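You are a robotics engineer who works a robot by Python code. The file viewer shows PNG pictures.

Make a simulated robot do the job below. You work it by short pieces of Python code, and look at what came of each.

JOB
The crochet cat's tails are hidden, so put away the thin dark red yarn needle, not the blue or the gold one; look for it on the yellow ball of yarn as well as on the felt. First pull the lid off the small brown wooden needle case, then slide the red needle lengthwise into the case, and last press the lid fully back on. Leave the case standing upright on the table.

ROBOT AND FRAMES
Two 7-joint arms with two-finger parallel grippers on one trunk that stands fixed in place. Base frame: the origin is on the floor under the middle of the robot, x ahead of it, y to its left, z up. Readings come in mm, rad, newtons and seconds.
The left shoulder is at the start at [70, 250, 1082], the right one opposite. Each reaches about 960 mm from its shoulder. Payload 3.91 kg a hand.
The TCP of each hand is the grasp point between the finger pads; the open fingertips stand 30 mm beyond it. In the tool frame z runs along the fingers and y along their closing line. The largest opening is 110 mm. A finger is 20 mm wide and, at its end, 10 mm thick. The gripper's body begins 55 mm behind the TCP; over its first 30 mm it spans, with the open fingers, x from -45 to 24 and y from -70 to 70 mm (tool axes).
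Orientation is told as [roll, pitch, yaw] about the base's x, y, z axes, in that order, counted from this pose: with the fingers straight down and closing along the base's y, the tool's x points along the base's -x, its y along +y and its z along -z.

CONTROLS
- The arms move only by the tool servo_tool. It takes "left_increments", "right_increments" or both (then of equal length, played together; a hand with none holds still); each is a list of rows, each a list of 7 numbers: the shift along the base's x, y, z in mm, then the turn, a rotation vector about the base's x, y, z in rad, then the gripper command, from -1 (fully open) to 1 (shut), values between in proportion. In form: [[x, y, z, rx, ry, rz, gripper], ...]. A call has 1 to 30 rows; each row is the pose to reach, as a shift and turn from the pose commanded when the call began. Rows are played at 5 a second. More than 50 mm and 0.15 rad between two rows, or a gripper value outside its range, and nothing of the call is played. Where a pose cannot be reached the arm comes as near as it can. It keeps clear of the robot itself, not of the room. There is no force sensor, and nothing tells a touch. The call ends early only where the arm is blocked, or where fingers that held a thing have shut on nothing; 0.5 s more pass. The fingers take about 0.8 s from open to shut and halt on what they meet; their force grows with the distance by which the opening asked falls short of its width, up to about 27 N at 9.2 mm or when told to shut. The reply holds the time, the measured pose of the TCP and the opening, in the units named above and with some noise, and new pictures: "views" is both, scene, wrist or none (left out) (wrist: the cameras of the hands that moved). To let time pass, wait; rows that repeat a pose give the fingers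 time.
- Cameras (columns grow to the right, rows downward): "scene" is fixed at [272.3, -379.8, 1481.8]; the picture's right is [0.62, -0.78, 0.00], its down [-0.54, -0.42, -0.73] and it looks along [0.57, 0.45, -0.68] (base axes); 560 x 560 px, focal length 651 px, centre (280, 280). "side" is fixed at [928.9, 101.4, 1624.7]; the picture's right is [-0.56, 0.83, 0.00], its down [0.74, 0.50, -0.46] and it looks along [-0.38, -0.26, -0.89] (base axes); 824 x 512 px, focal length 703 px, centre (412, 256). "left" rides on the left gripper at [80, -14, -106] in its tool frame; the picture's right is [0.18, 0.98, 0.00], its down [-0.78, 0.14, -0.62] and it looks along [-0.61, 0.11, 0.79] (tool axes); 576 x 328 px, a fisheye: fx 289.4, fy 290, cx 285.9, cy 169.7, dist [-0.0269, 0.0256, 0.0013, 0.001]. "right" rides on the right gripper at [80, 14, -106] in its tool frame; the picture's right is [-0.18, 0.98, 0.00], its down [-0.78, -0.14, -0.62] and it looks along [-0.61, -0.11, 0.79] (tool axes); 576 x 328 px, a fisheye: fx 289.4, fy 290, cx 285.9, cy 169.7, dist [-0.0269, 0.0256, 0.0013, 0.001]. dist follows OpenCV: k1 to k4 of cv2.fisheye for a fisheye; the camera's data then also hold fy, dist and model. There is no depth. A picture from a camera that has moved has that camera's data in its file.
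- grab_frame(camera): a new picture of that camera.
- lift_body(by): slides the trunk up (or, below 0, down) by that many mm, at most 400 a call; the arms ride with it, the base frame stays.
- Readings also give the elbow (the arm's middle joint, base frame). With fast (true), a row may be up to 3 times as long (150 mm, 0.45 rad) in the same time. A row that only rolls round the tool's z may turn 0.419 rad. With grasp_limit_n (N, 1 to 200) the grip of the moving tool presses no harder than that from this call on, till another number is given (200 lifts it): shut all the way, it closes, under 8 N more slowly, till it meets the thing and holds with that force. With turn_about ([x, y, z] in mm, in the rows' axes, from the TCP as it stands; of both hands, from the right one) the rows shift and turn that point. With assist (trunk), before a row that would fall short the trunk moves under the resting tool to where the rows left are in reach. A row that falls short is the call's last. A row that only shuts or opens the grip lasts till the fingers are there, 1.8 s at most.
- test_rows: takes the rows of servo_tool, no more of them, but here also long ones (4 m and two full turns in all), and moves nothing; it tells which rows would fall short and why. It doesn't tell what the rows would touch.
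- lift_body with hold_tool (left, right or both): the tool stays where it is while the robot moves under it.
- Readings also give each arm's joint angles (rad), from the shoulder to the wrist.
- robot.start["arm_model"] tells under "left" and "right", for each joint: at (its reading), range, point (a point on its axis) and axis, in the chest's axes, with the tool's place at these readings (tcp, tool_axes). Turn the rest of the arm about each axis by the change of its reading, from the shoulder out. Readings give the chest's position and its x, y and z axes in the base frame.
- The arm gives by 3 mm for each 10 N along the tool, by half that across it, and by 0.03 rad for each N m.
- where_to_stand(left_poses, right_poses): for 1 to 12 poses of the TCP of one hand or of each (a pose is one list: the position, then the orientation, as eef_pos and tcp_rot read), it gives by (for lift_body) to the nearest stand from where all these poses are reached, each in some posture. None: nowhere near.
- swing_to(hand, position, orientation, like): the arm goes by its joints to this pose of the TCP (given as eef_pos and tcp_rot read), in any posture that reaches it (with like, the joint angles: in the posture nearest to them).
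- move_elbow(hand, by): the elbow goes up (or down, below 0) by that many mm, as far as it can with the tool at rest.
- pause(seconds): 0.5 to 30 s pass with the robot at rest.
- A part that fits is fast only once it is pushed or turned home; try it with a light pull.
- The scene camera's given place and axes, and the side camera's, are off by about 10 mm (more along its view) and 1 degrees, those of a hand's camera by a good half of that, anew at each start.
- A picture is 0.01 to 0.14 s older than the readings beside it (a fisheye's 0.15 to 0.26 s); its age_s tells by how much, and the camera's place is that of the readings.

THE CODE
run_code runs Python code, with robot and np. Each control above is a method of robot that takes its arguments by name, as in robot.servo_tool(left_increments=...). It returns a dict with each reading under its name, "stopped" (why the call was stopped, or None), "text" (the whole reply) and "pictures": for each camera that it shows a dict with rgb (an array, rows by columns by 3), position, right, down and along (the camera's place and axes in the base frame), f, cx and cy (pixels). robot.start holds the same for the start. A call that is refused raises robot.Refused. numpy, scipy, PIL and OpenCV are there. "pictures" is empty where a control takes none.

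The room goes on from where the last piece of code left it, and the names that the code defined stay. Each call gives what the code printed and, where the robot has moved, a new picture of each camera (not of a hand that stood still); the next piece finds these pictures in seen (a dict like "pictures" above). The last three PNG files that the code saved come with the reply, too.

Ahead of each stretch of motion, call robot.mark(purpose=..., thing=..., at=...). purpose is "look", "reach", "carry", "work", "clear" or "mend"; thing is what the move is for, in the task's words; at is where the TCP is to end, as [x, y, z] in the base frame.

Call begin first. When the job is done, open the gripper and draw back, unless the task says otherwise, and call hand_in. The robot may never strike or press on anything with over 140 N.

Request:
begin()

```text
The code runs in /workdir/runs/start0.
time: 0.0
left_eef_pos: [586.8, 211.4, 1017.9]
left_tcp_rot: [0.001, 0.002, 0.001]
left_width: 109.9
left_joint angles: [1.45, 0.679, -1.061, 1.733, 1.539, -2.012, 1.023]
left_elbow: [390.8, 489.0, 1055.4]
right_eef_pos: [609.2, -332.2, 1087.4]
right_tcp_rot: [-0.001, 0.002, -0.001]
right_width: 109.8
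right_joint angles: [1.682, 0.862, -1.211, 1.566, -1.494, 2.012, -2.405]
right_elbow: [343.3, -540.7, 1121.0]
trunk travel left (down, up): [-517.0, 423.0]
chest position: [4.5, -0.8, 1081.4]
chest axes: [[1.0, -0.0002, -0.0042], [0.0002, 1.0, 0.0004], [0.0042, -0.0004, 1.0]]
at 0 s; pictures: scene, right, left, side
```

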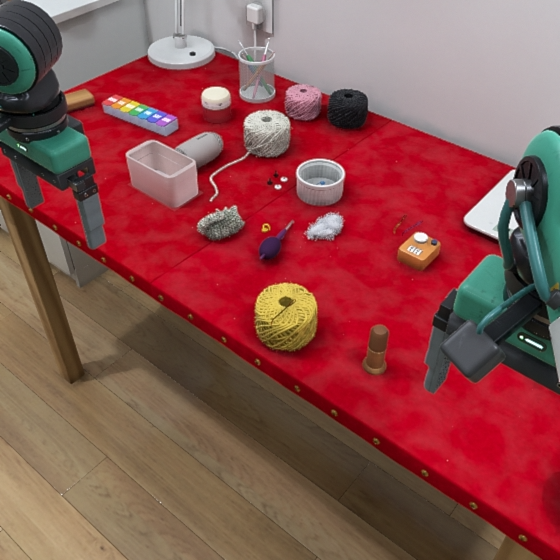

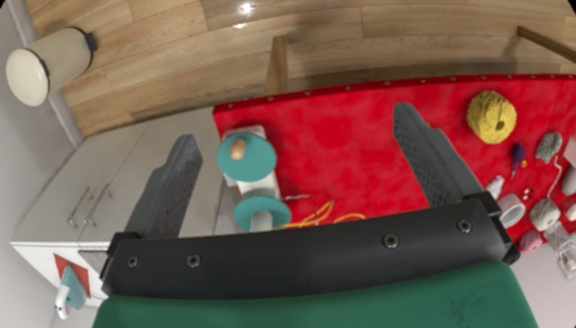

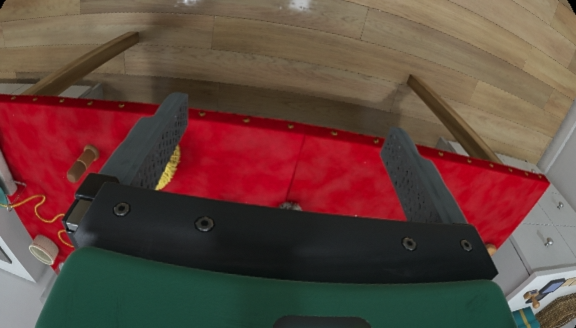

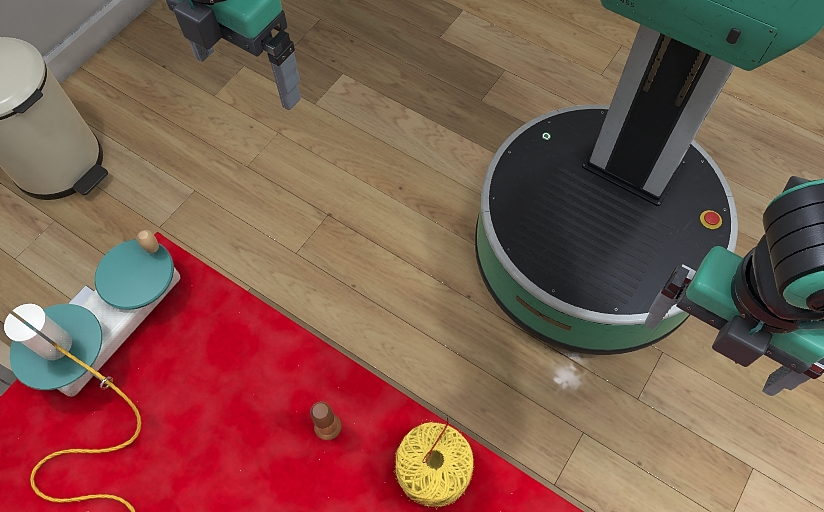

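```python
from PIL import Image
import cv2
print(robot.start.keys())
P=robot.start['pictures']
for k,v in P.items():
    print(k,{a:(b if a!='rgb' else b.shape) for a,b in v.items()})
print(robot.start['arm_model'])
def crop(p,box,s,name):
    im=Image.fromarray(p['rgb']).crop(box)
    im=im.resize((im.width*s,im.height*s),Image.BICUBIC); im.save(name)
crop(P['scene'],(240,260,410,390),6,'a.png')
crop(P['side'],(290,380,490,512),5,'b.png')
crop(P['scene'],(180,140,460,290),4,'c.png')
```

```text
dict_keys(['stopped', 'text', 'time', 'left_eef_pos', 'left_tcp_rot', 'left_width', 'left_joint angles', 'left_elbow', 'right_eef_pos', 'right_tcp_rot', 'right_width', 'right_joint angles', 'right_elbow', 'trunk travel left (down, up)', 'chest position', 'chest axes', 'pictures', 'arm_model'])
scene {'position': array([ 272.3, -379.8, 1481.8]), 'right': array([ 0.6208, -0.784 ,  0.    ]), 'down': array([-0.5352, -0.4238, -0.7307]), 'along': array([ 0.5728,  0.4536, -0.6827]), 'f': 650.7, 'cx': 280.0, 'cy': 280.0, 'age_s': 0.04, 'rgb': (560, 560, 3)}
right {'position': array([ 528.3, -319.7, 1193.5]), 'right': array([ 0.1789,  0.9838, -0.0021]), 'down': array([ 0.7776, -0.1401,  0.6129]), 'along': array([ 0.6028, -0.1112, -0.7901]), 'f': 289.4, 'cx': 285.9, 'cy': 169.7, 'fy': 290.0, 'dist': array([-0.0269,  0.0256,  0.0013,  0.001 ]), 'model': 'fisheye', 'age_s': 0.186, 'rgb': (328, 576, 3)}
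left {'position': array([ 506.9,  198. , 1125.5]), 'right': array([-0.1771,  0.9842,  0.0013]), 'down': array([0.7771, 0.139 , 0.6139]), 'along': array([ 0.604 ,  0.1098, -0.7894]), 'f': 289.4, 'cx': 285.9, 'cy': 169.7, 'fy': 290.0, 'dist': array([-0.0269,  0.0256,  0.0013,  0.001 ]), 'model': 'fisheye', 'age_s': 0.198, 'rgb': (328, 576, 3)}
side {'position': array([ 928.9,  101.4, 1624.7]), 'right': array([-0.5613,  0.8276,  0.    ]), 'down': array([ 0.7367,  0.4997, -0.4555]), 'along': array([-0.377 , -0.2557, -0.8902]), 'f': 703.4, 'cx': 412.0, 'cy': 256.0, 'age_s': 0.043, 'rgb': (512, 824, 3)}
{'left': {'at': [1.4495, 0.67928, -1.06029, 1.73364, 1.54008, -2.01202, 1.02259], 'range': [[-1.15192, 2.96706], [-0.40143, 2.56563], [-2.56563, 2.56563], [0.03491, 2.51327], [-2.86234, 2.86234], [-2.00713, 2.00713], [-3.00197, 3.00197]], 'point': [[65.4, 174.8, 0.5], [65.4, 250.4, 0.5], [158.2, 325.8, -10.4], [386.6, 488.1, -27.5], [459.2, 406.9, 23.1], [577.0, 212.8, 131.4], [577.4, 212.8, 76.4]], 'axis': [[0.0, -1.0, 0.0004], [0.1168, 0.0004, 0.9932], [-0.7727, -0.6282, 0.0911], [0.2029, -0.3804, -0.9023], [-0.4682, 0.7716, -0.4306], [-0.8534, -0.5212, -0.0061], [-0.0073, 0.0002, 1.0]], 'slides': [False, False, False, False, False, False, False], 'tcp': [578.4, 212.8, -58.6], 'tool_axes': [[-1.0, -0.0001, -0.0073], [-0.0001, 1.0, -0.0002], [0.0073, -0.0002, -1.0]]}, 'right': {'at': [1.68302, 0.86149, -1.21196, 1.56626, -1.49435, 2.01184, -2.40541], 'range': [[-1.15192, 2.96706], [-0.40143, 2.56563], [-2.56563, 2.56563], [0.03491, 2.51327], [-2.86234, 2.86234], [-2.00713, 2.00713], [-3.00197, 3.00197]], 'point': [[65.4, -174.0, 0.7], [65.4, -249.6, 0.7], [143.1, -340.7, 9.8], [337.5, -540.9, 39.7], [429.4, -484.4, 92.3], [597.5, -331.8, 200.8], [597.9, -331.8, 145.8]], 'axis':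 [[0.0, -1.0, 0.0004], [0.1162, -0.0004, -0.9932], [0.6469, -0.7588, 0.0759], [-0.3734, -0.2284, 0.8991], [0.6678, 0.6065, 0.4314], [-0.6705, 0.7419, -0.0052], [0.0072, -0.0004, -1.0]], 'slides': [False, False, False, False, False, False, False], 'tcp': [598.8, -331.8, 10.8], 'tool_axes': [[-1.0, 0.0013, -0.0072], [0.0013, 1.0, -0.0004], [0.0072, -0.0004, -1.0]]}}
at 0 s; pictures: a.png, b.png, c.png
```

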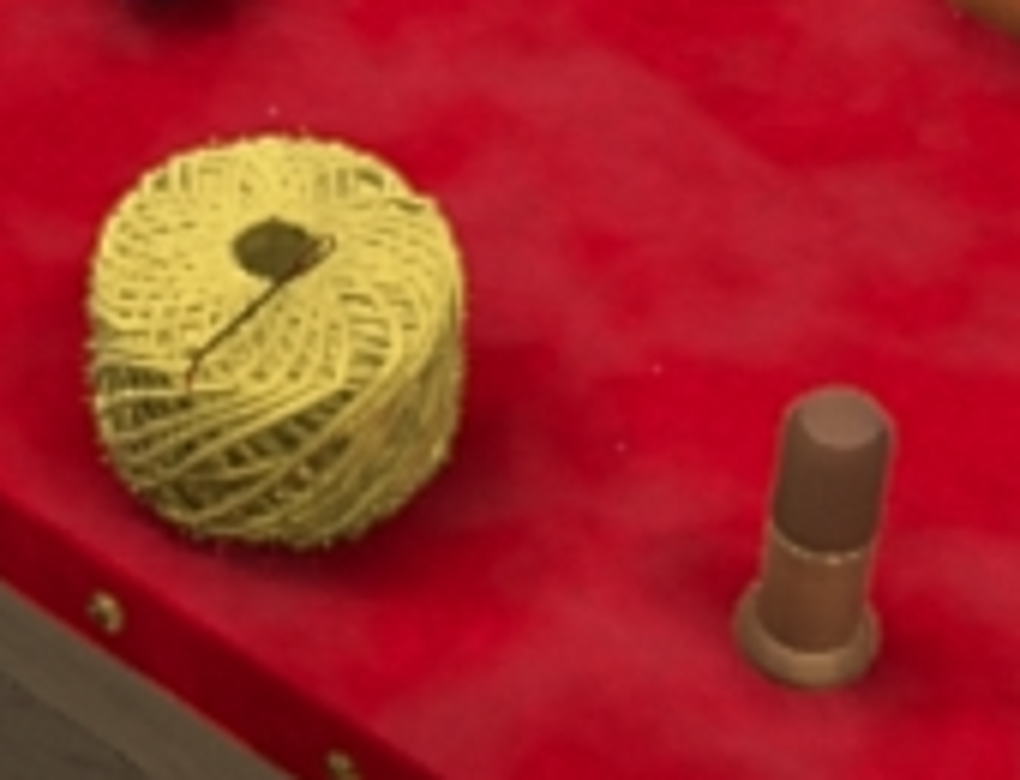

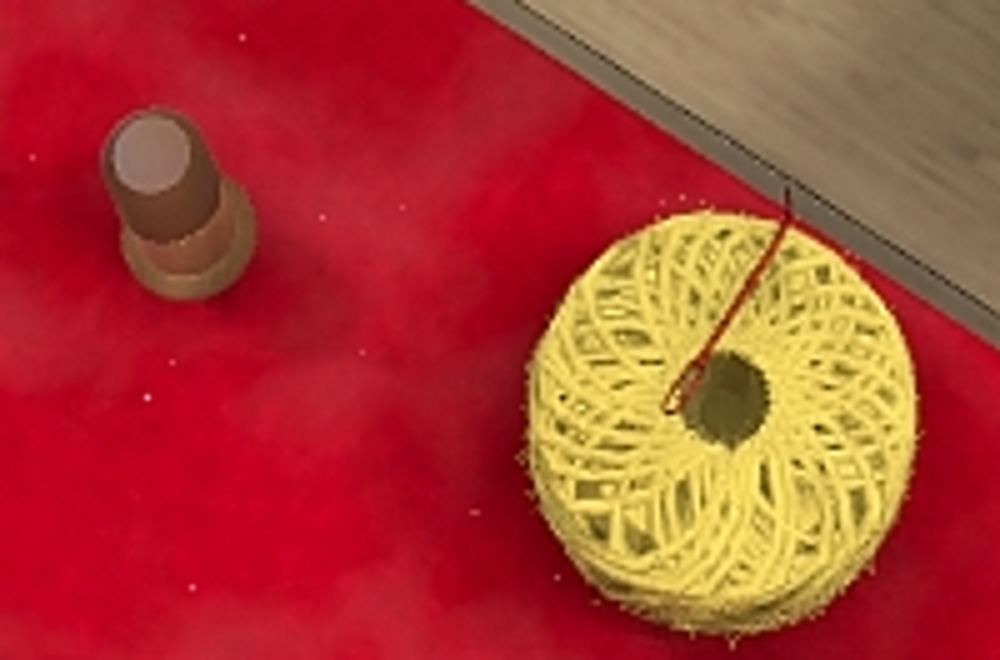

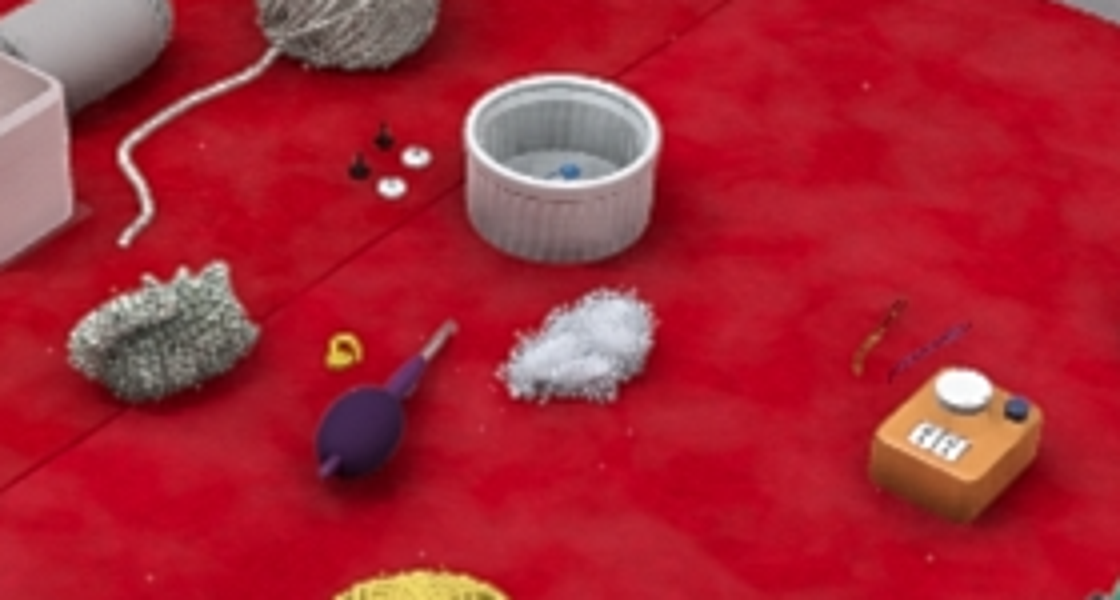

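```python
from scipy.spatial.transform import Rotation as Rot
def avg(cam,n=8):
    fr=[robot.grab_frame(camera=cam) for i in range(n)]
    ps=[f['pictures'][cam] for f in fr]
    p=dict(ps[-1]); p['rgbf']=np.mean([q['rgb'].astype(float) for q in ps],0); p['rgb']=p['rgbf'].round().astype(np.uint8)
    for k in ['position','right','down','along']: p[k]=np.mean([q[k] for q in ps],0)
    return p
A0={c:avg(c) for c in ['scene','side','left','right']}
def ray(p,u,v):
    if p.get('model')=='fisheye':
        K=np.array([[p['f'],0,p['cx']],[0,p['fy'],p['cy']],[0,0,1]])
        x,y=cv2.fisheye.undistortPoints(np.array([[[u,v]]],float),K,np.array(p['dist']))[0,0]
    else: x=(u-p['cx'])/p['f']; y=(v-p['cy'])/p['f']
    d=x*p['right']+y*p['down']+p['along']
    return np.array(p['position'],float),d/np.linalg.norm(d)
def proj(p,X):
    d=np.array(X,float)-p['position']; c=np.array([d@p['right'],d@p['down'],d@p['along']])
    if p.get('model')=='fisheye':
        r=np.hypot(c[0],c[1]); th=np.arctan2(r,c[2]); k=p['dist']
        td=th*(1+k[0]*th**2+k[1]*th**4+k[2]*th**6+k[3]*th**8)
        return np.array([p['cx']+p['f']*td*c[0]/r,p['cy']+p['fy']*td*c[1]/r])
    return np.array([p['cx']+p['f']*c[0]/c[2],p['cy']+p['f']*c[1]/c[2]])
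def tri(*rs):
    M=np.zeros((3,3));b=np.zeros(3)
    for o,d in rs:
        N=np.eye(3)-np.outer(d,d);M+=N;b+=N@o
    X=np.linalg.solve(M,b)
    return X,[np.linalg.norm(np.cross(X-o,d)) for o,d in rs]
def onz(r,z):
    o,d=r; return o+d*(z-o[2])/d[2]
from PIL import ImageDraw
def crop(p,box,s,name,grid=10,pts=None,gamma=1):
    a=p['rgb'] 
    if gamma!=1: a=(255*(p.get('rgbf',a)/255.)**gamma).astype(np.uint8)
    im=Image.fromarray(a).crop(box)
    im=im.resize((im.width*s,im.height*s),Image.BICUBIC)
    d=ImageDraw.Draw(im)
    if grid:
        for u in range(-(-box[0]//grid)*grid,box[2],grid):
            x=(u-box[0]+.5)*s; d.line([x,0,x,8],fill='white'); d.text((x+2,8),str(u),fill='white')
            for v in range(-(-box[1]//grid)*grid,box[3],grid):
                y=(v-box[1]+.5)*s; d.ellipse([x-1,y-1,x+1,y+1],fill='cyan')
        for v in range(-(-box[1]//grid)*grid,box[3],grid):
            y=(v-box[1]+.5)*s; d.line([0,y,8,y],fill='white'); d.text((10,y-4),str(v),fill='white')
    if pts is not None:
        for u,v in pts:
            x=(u-box[0]+.5)*s;y=(v-box[1]+.5)*s; d.ellipse([x-1.5,y-1.5,x+1.5,y+1.5],fill='lime')
    im.save(name)
crop(A0['scene'],(250,275,325,355),12,'a.png')
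crop(A0['side'],(390,405,480,512),9,'b.png')
crop(A0['scene'],(345,315,405,385),14,'c.png')
print(robot.grab_frame(camera='scene')['text'])
```

```text
taken
at 0 s; pictures: a.png, b.png, c.png
```

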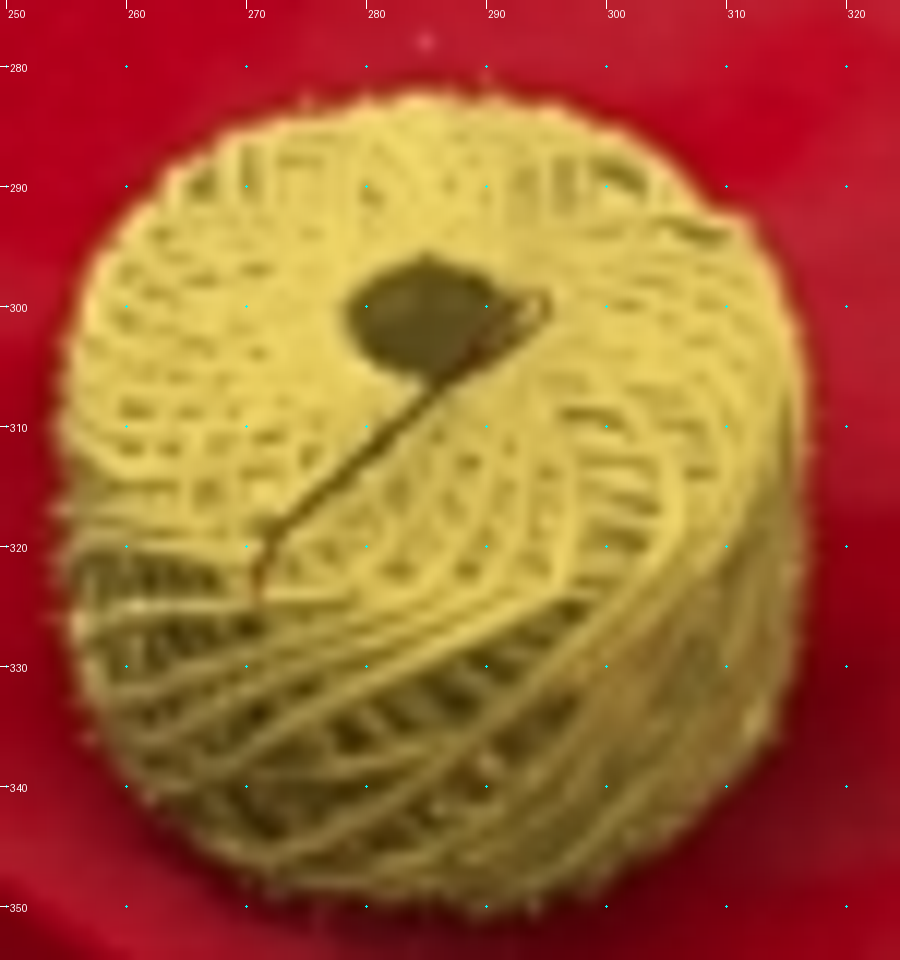

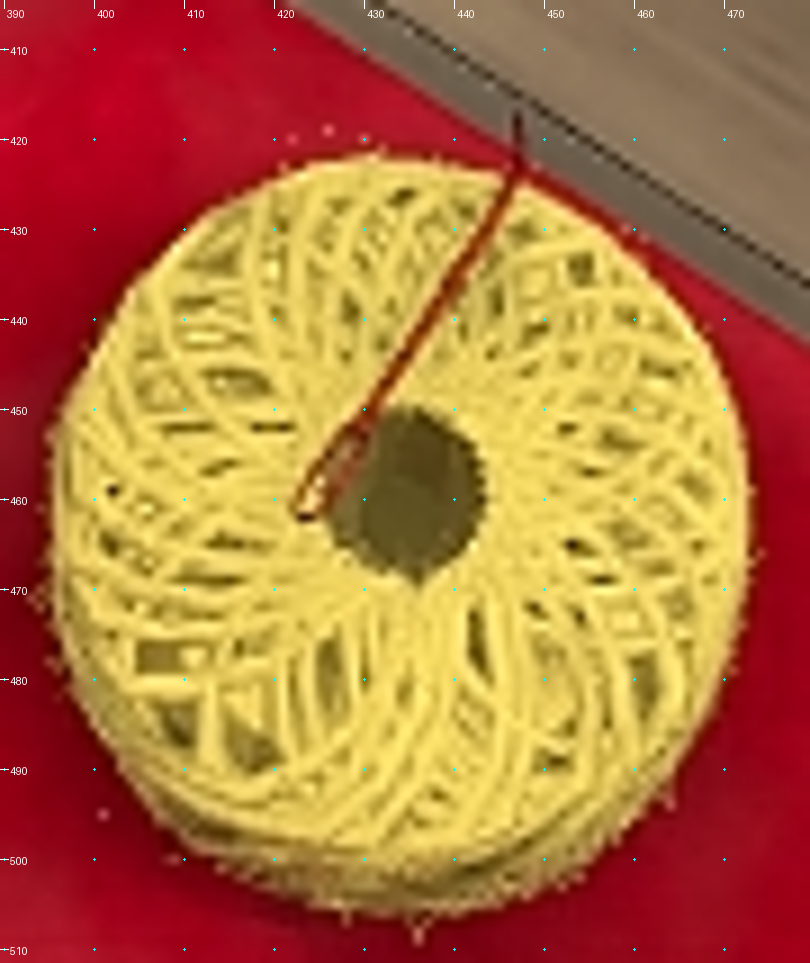

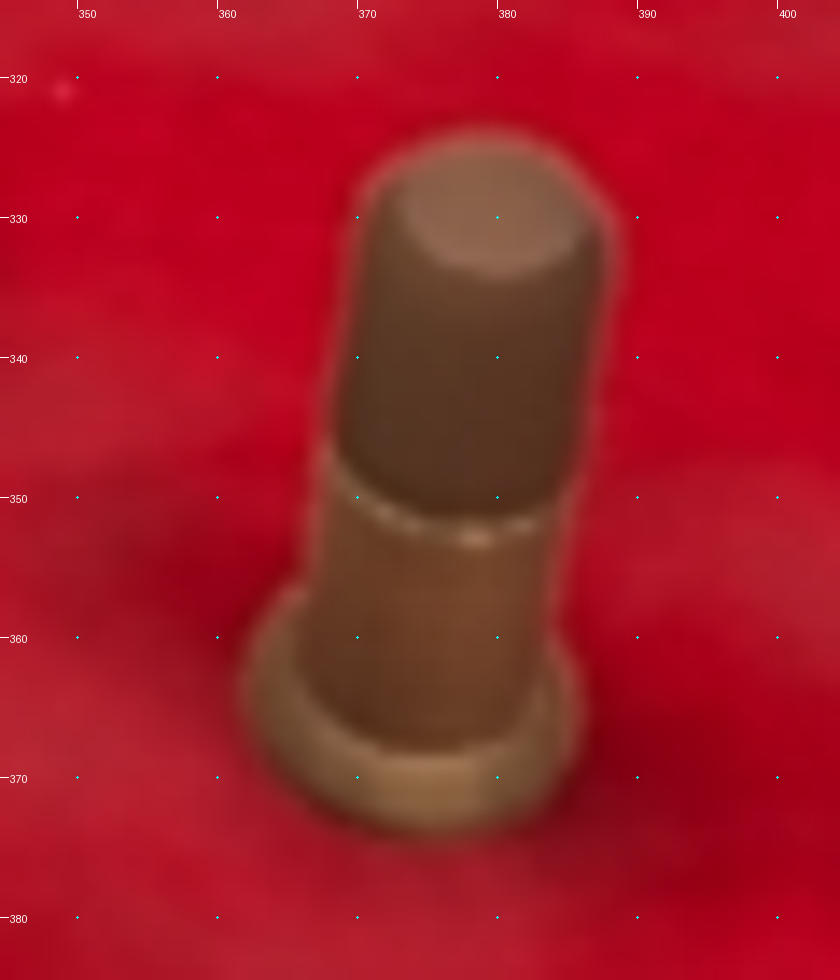

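```python
crop(A0['side'],(295,390,355,450),14,'a.png')
crop(A0['side'],(160,0,320,120),6,'b.png')
crop(A0['side'],(630,230,824,410),5,'c.png')
S,D=A0['scene'],A0['side']
for n,a,b in [('eye',(295,299),(423,462.5)),('bend',(272.5,319),(447,424)),('tip',(270.7,325),(447,416.5)),('hole',(285,301),(434.5,459)),('top',(379.7,329.3),(320,410))]:
    print(n,tri(ray(S,*a),ray(D,*b)))
```

```text
eye (array([800.83877191,  20.55441729, 825.64567705]), [np.float64(7.235758814457632), np.float64(7.235758814457819)])
bend (array([749.91494122,  20.07437674, 826.615018  ]), [np.float64(6.588750199401167), np.float64(6.588750199401177)])
tip (array([741.70981171,  15.75984089, 824.13574449]), [np.float64(5.872722108439816), np.float64(5.872722108439955)])
hole (array([789.99811652,  29.46855441, 824.59672613]), [np.float64(6.618199989059011), np.float64(6.61819998905899)])
top (array([ 819.09902042, -108.82946934,  832.56247873]), [np.float64(7.631588494043414), np.float64(7.631588494043297)])
at 0 s; pictures: a.png, b.png, c.png
```

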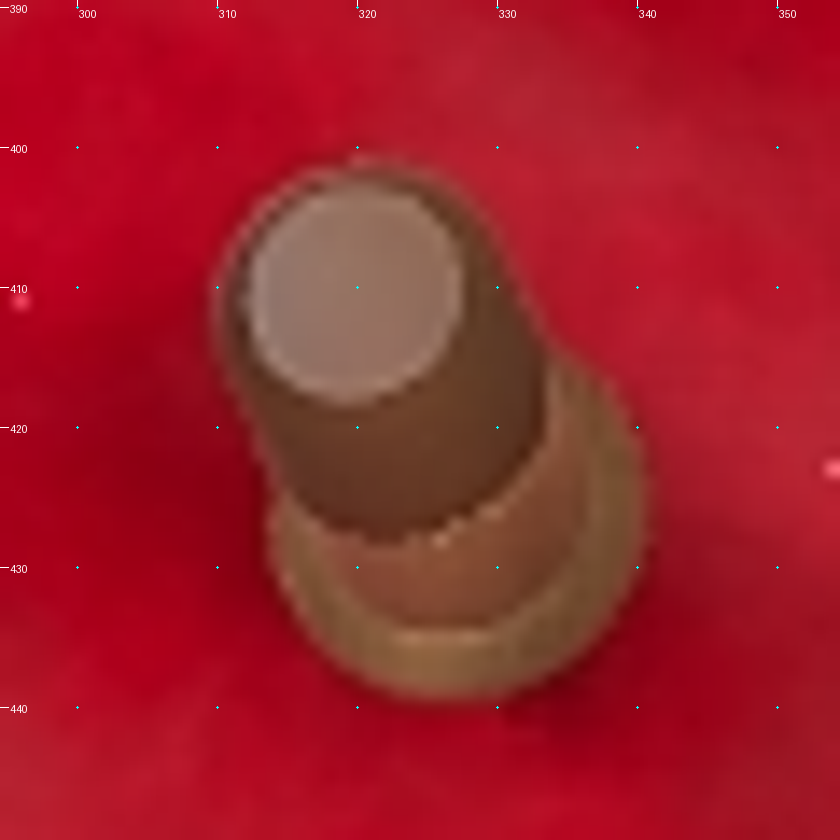

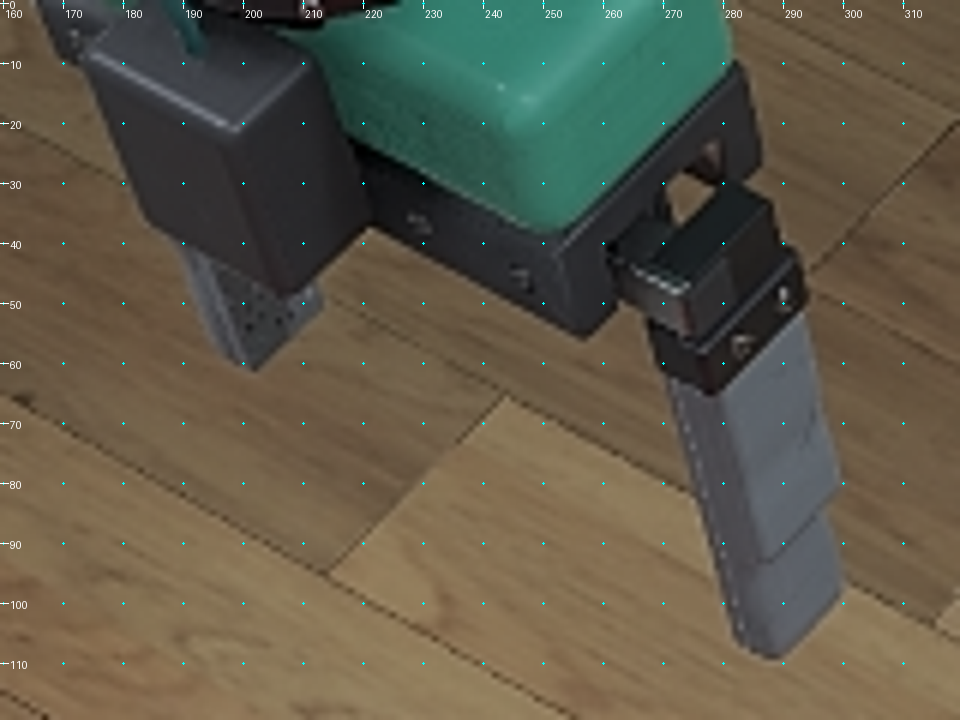

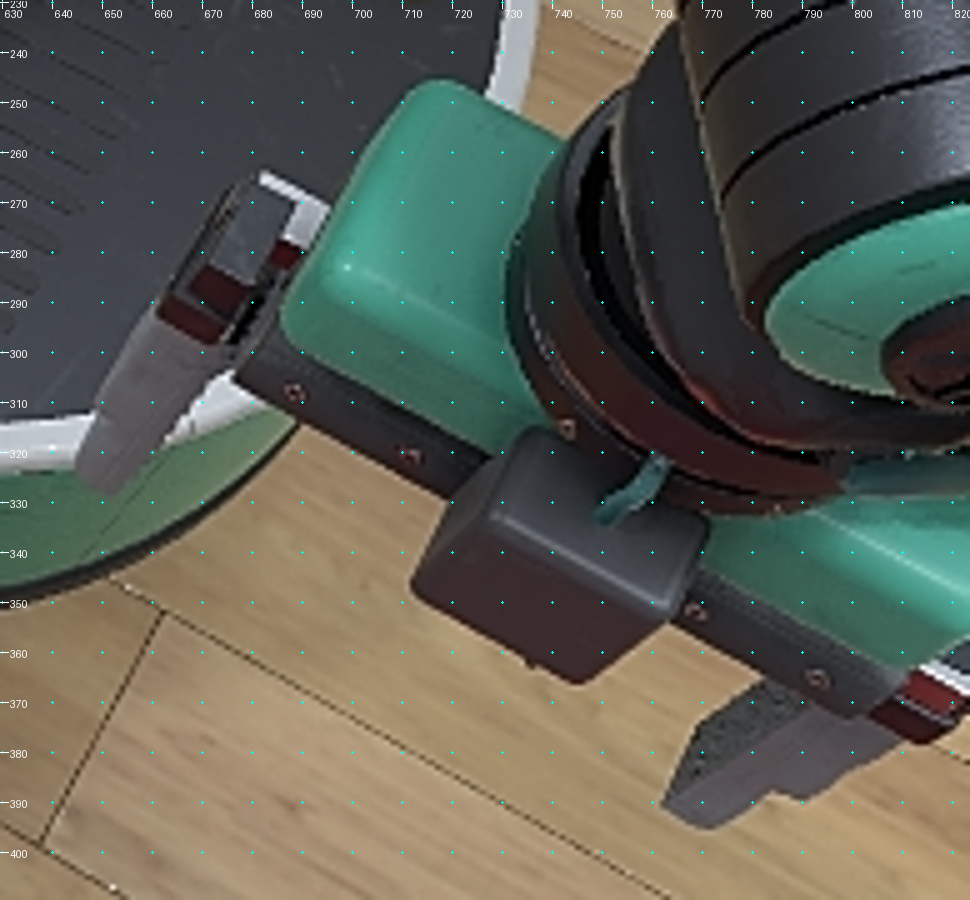

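```python
R0=np.diag([-1.,1,-1])
def Rt(rpy): return Rot.from_euler('xyz',rpy).as_matrix()@R0
def pose(r,h): return np.array(r[h+'_eef_pos'],float),Rt(r[h+'_tcp_rot']),r[h+'_width']
st=robot.start
def tips(r,h):
    p,R,w=pose(r,h)
    return [p+R@np.array([x,s*(w/2+t),30]) for s in(-1,1) for x in(-10,10) for t in(0,10)]
crop(A0['left'],(0,0,576,328),3,'a.png',grid=20,pts=[proj(A0['left'],X) for X in tips(st,'left')],gamma=.7)
crop(A0['right'],(0,0,576,328),3,'b.png',grid=20,pts=[proj(A0['right'],X) for X in tips(st,'right')],gamma=.8)
crop(S,(0,0,560,560),3,'c.png',grid=20,pts=[proj(S,X) for X in tips(st,'right')+tips(st,'left')],gamma=.8)
for h in['left','right']:
    print(h,np.round([proj(D,X) for X in tips(st,h)],1).tolist())
```

```text
left [[652.7, 331.7], [643.2, 326.3], [661.5, 315.7], [652.1, 310.4], [761.6, 394.3], [772.0, 400.2], [769.6, 376.9], [779.9, 382.7]]
right [[194.9, 54.4], [187.9, 50.4], [207.6, 42.7], [200.6, 38.8], [275.4, 100.4], [283.0, 104.8], [287.7, 87.7], [295.3, 92.0]]
at 0 s; pictures: a.png, b.png, c.png
```

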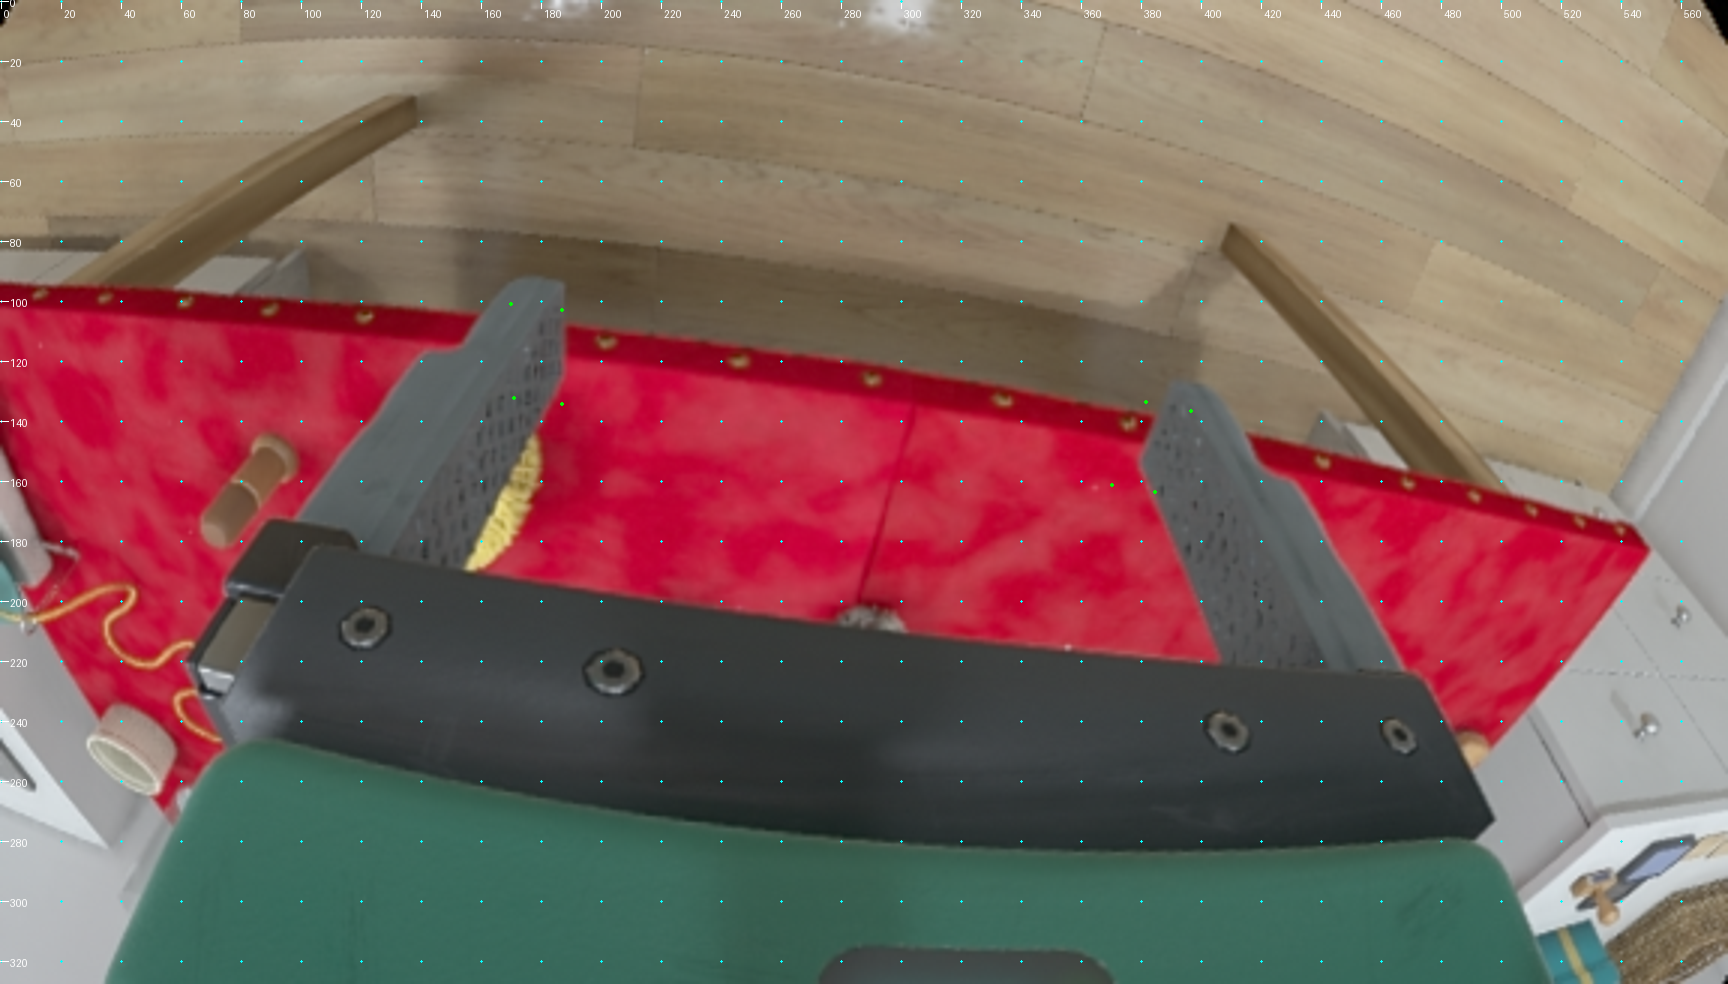

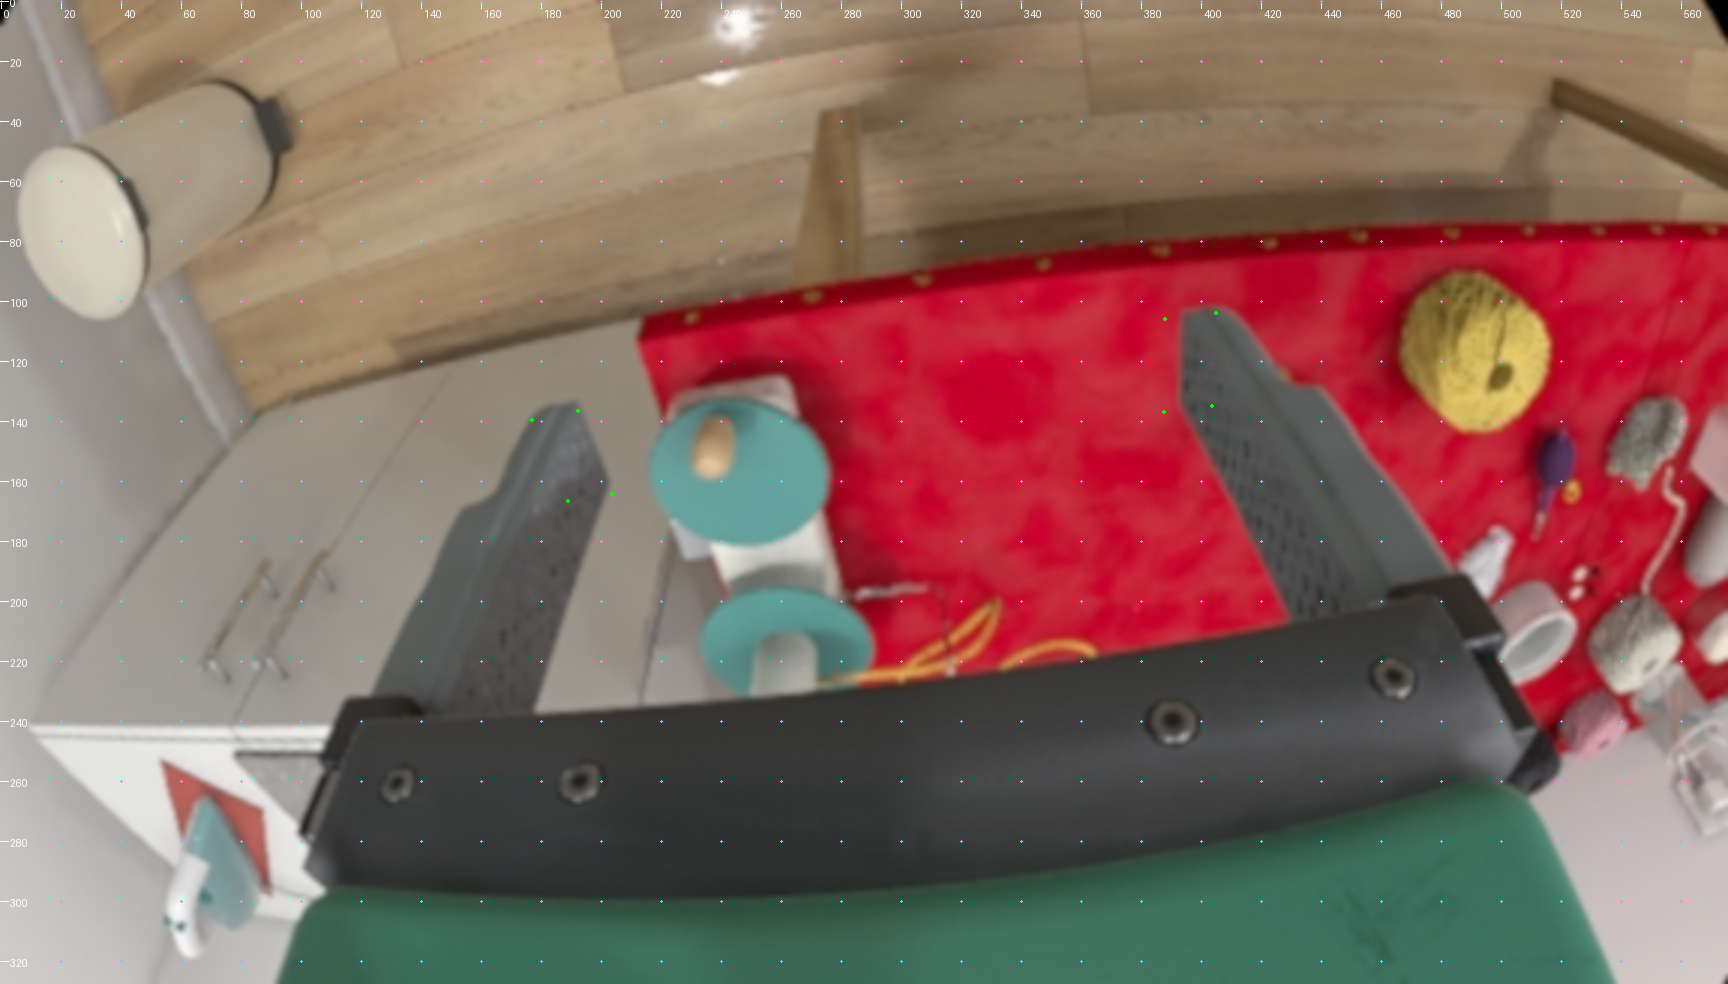

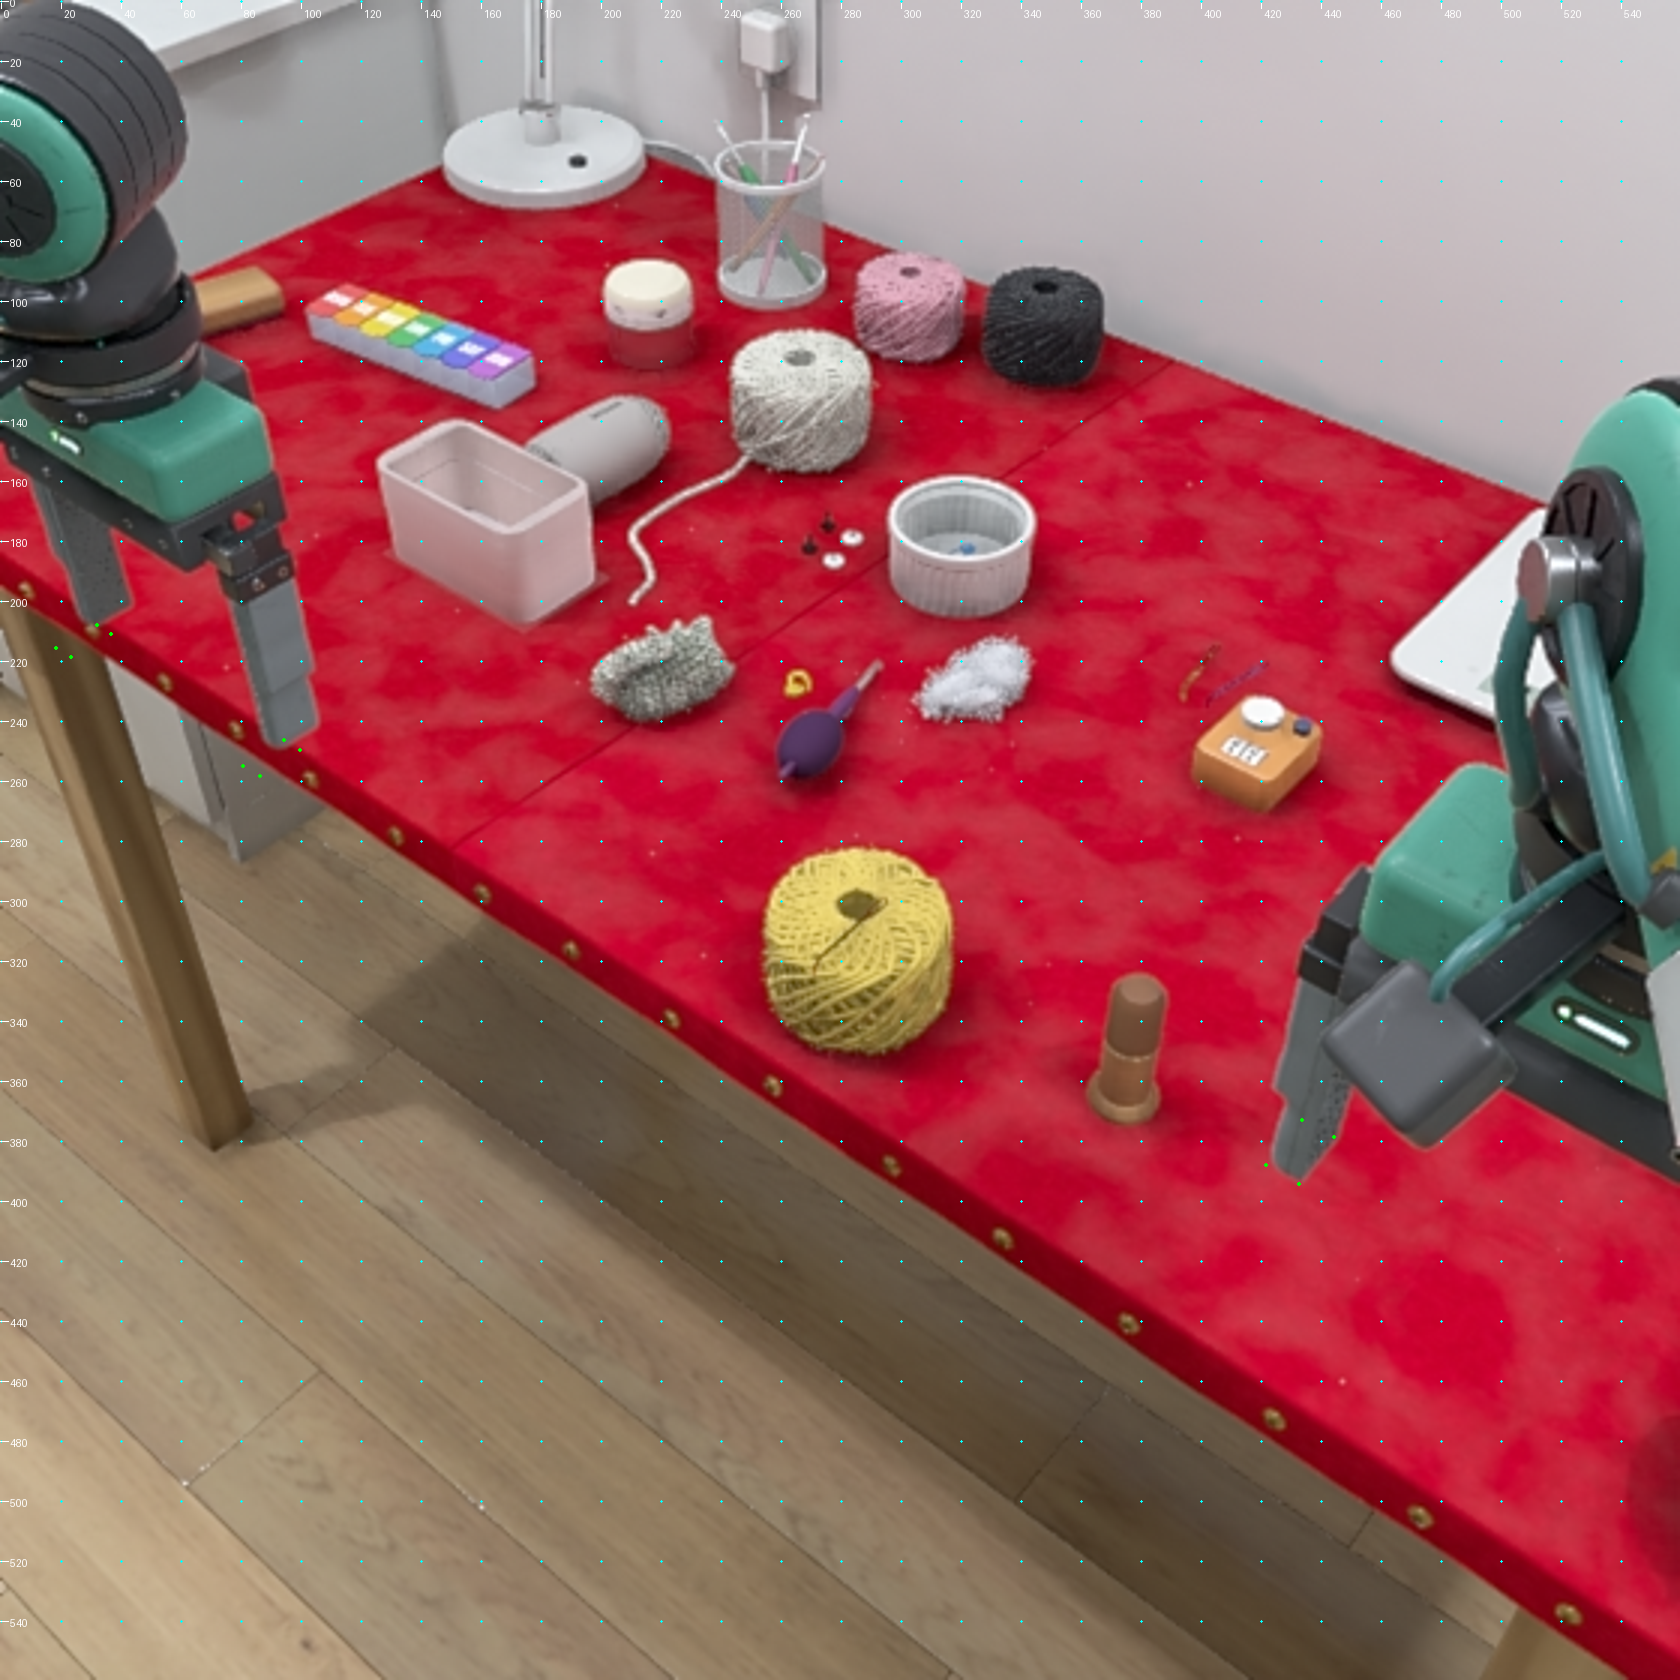

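```python
def sheet(items,name,cols=3,gamma=.7,grid=10):
    ims=[]
    for it in items:
        p,box,s=it[:3]
        crop(p,box,s,'/tmp/_t.bmp',grid=grid,gamma=gamma,pts=it[3] if len(it)>3 else None); ims.append(Image.open('/tmp/_t.bmp').copy())
    w=max(i.width for i in ims)+4;h=max(i.height for i in ims)+4
    o=Image.new('RGB',(w*min(cols,len(ims)),h*((len(ims)+cols-1)//cols)))
    for k,i in enumerate(ims): o.paste(i,(w*(k%cols),h*(k//cols)))
    o.save(name)
def bx(u,v,r=25): return (int(u-r),int(v-r),int(u-r)+2*r,int(v-r)+2*r)
L,Rr=A0['left'],A0['right']
sheet([(L,bx(180,108),10),(L,bx(390,142),10),(Rr,bx(190,148),10),(Rr,bx(400,118),10),(S,bx(33,198),10),(S,bx(95,235),10)],'a.png')
sheet([(S,bx(435,378),10),(D,bx(200,52),10),(D,bx(288,95),10),(D,bx(655,315),10),(D,bx(775,382),10),(D,bx(155,240),10)],'b.png')
crop(D,(0,0,824,512),2,'c.png',grid=20,gamma=.8)
```

```text
at 0 s; pictures: a.png, b.png, c.png
```

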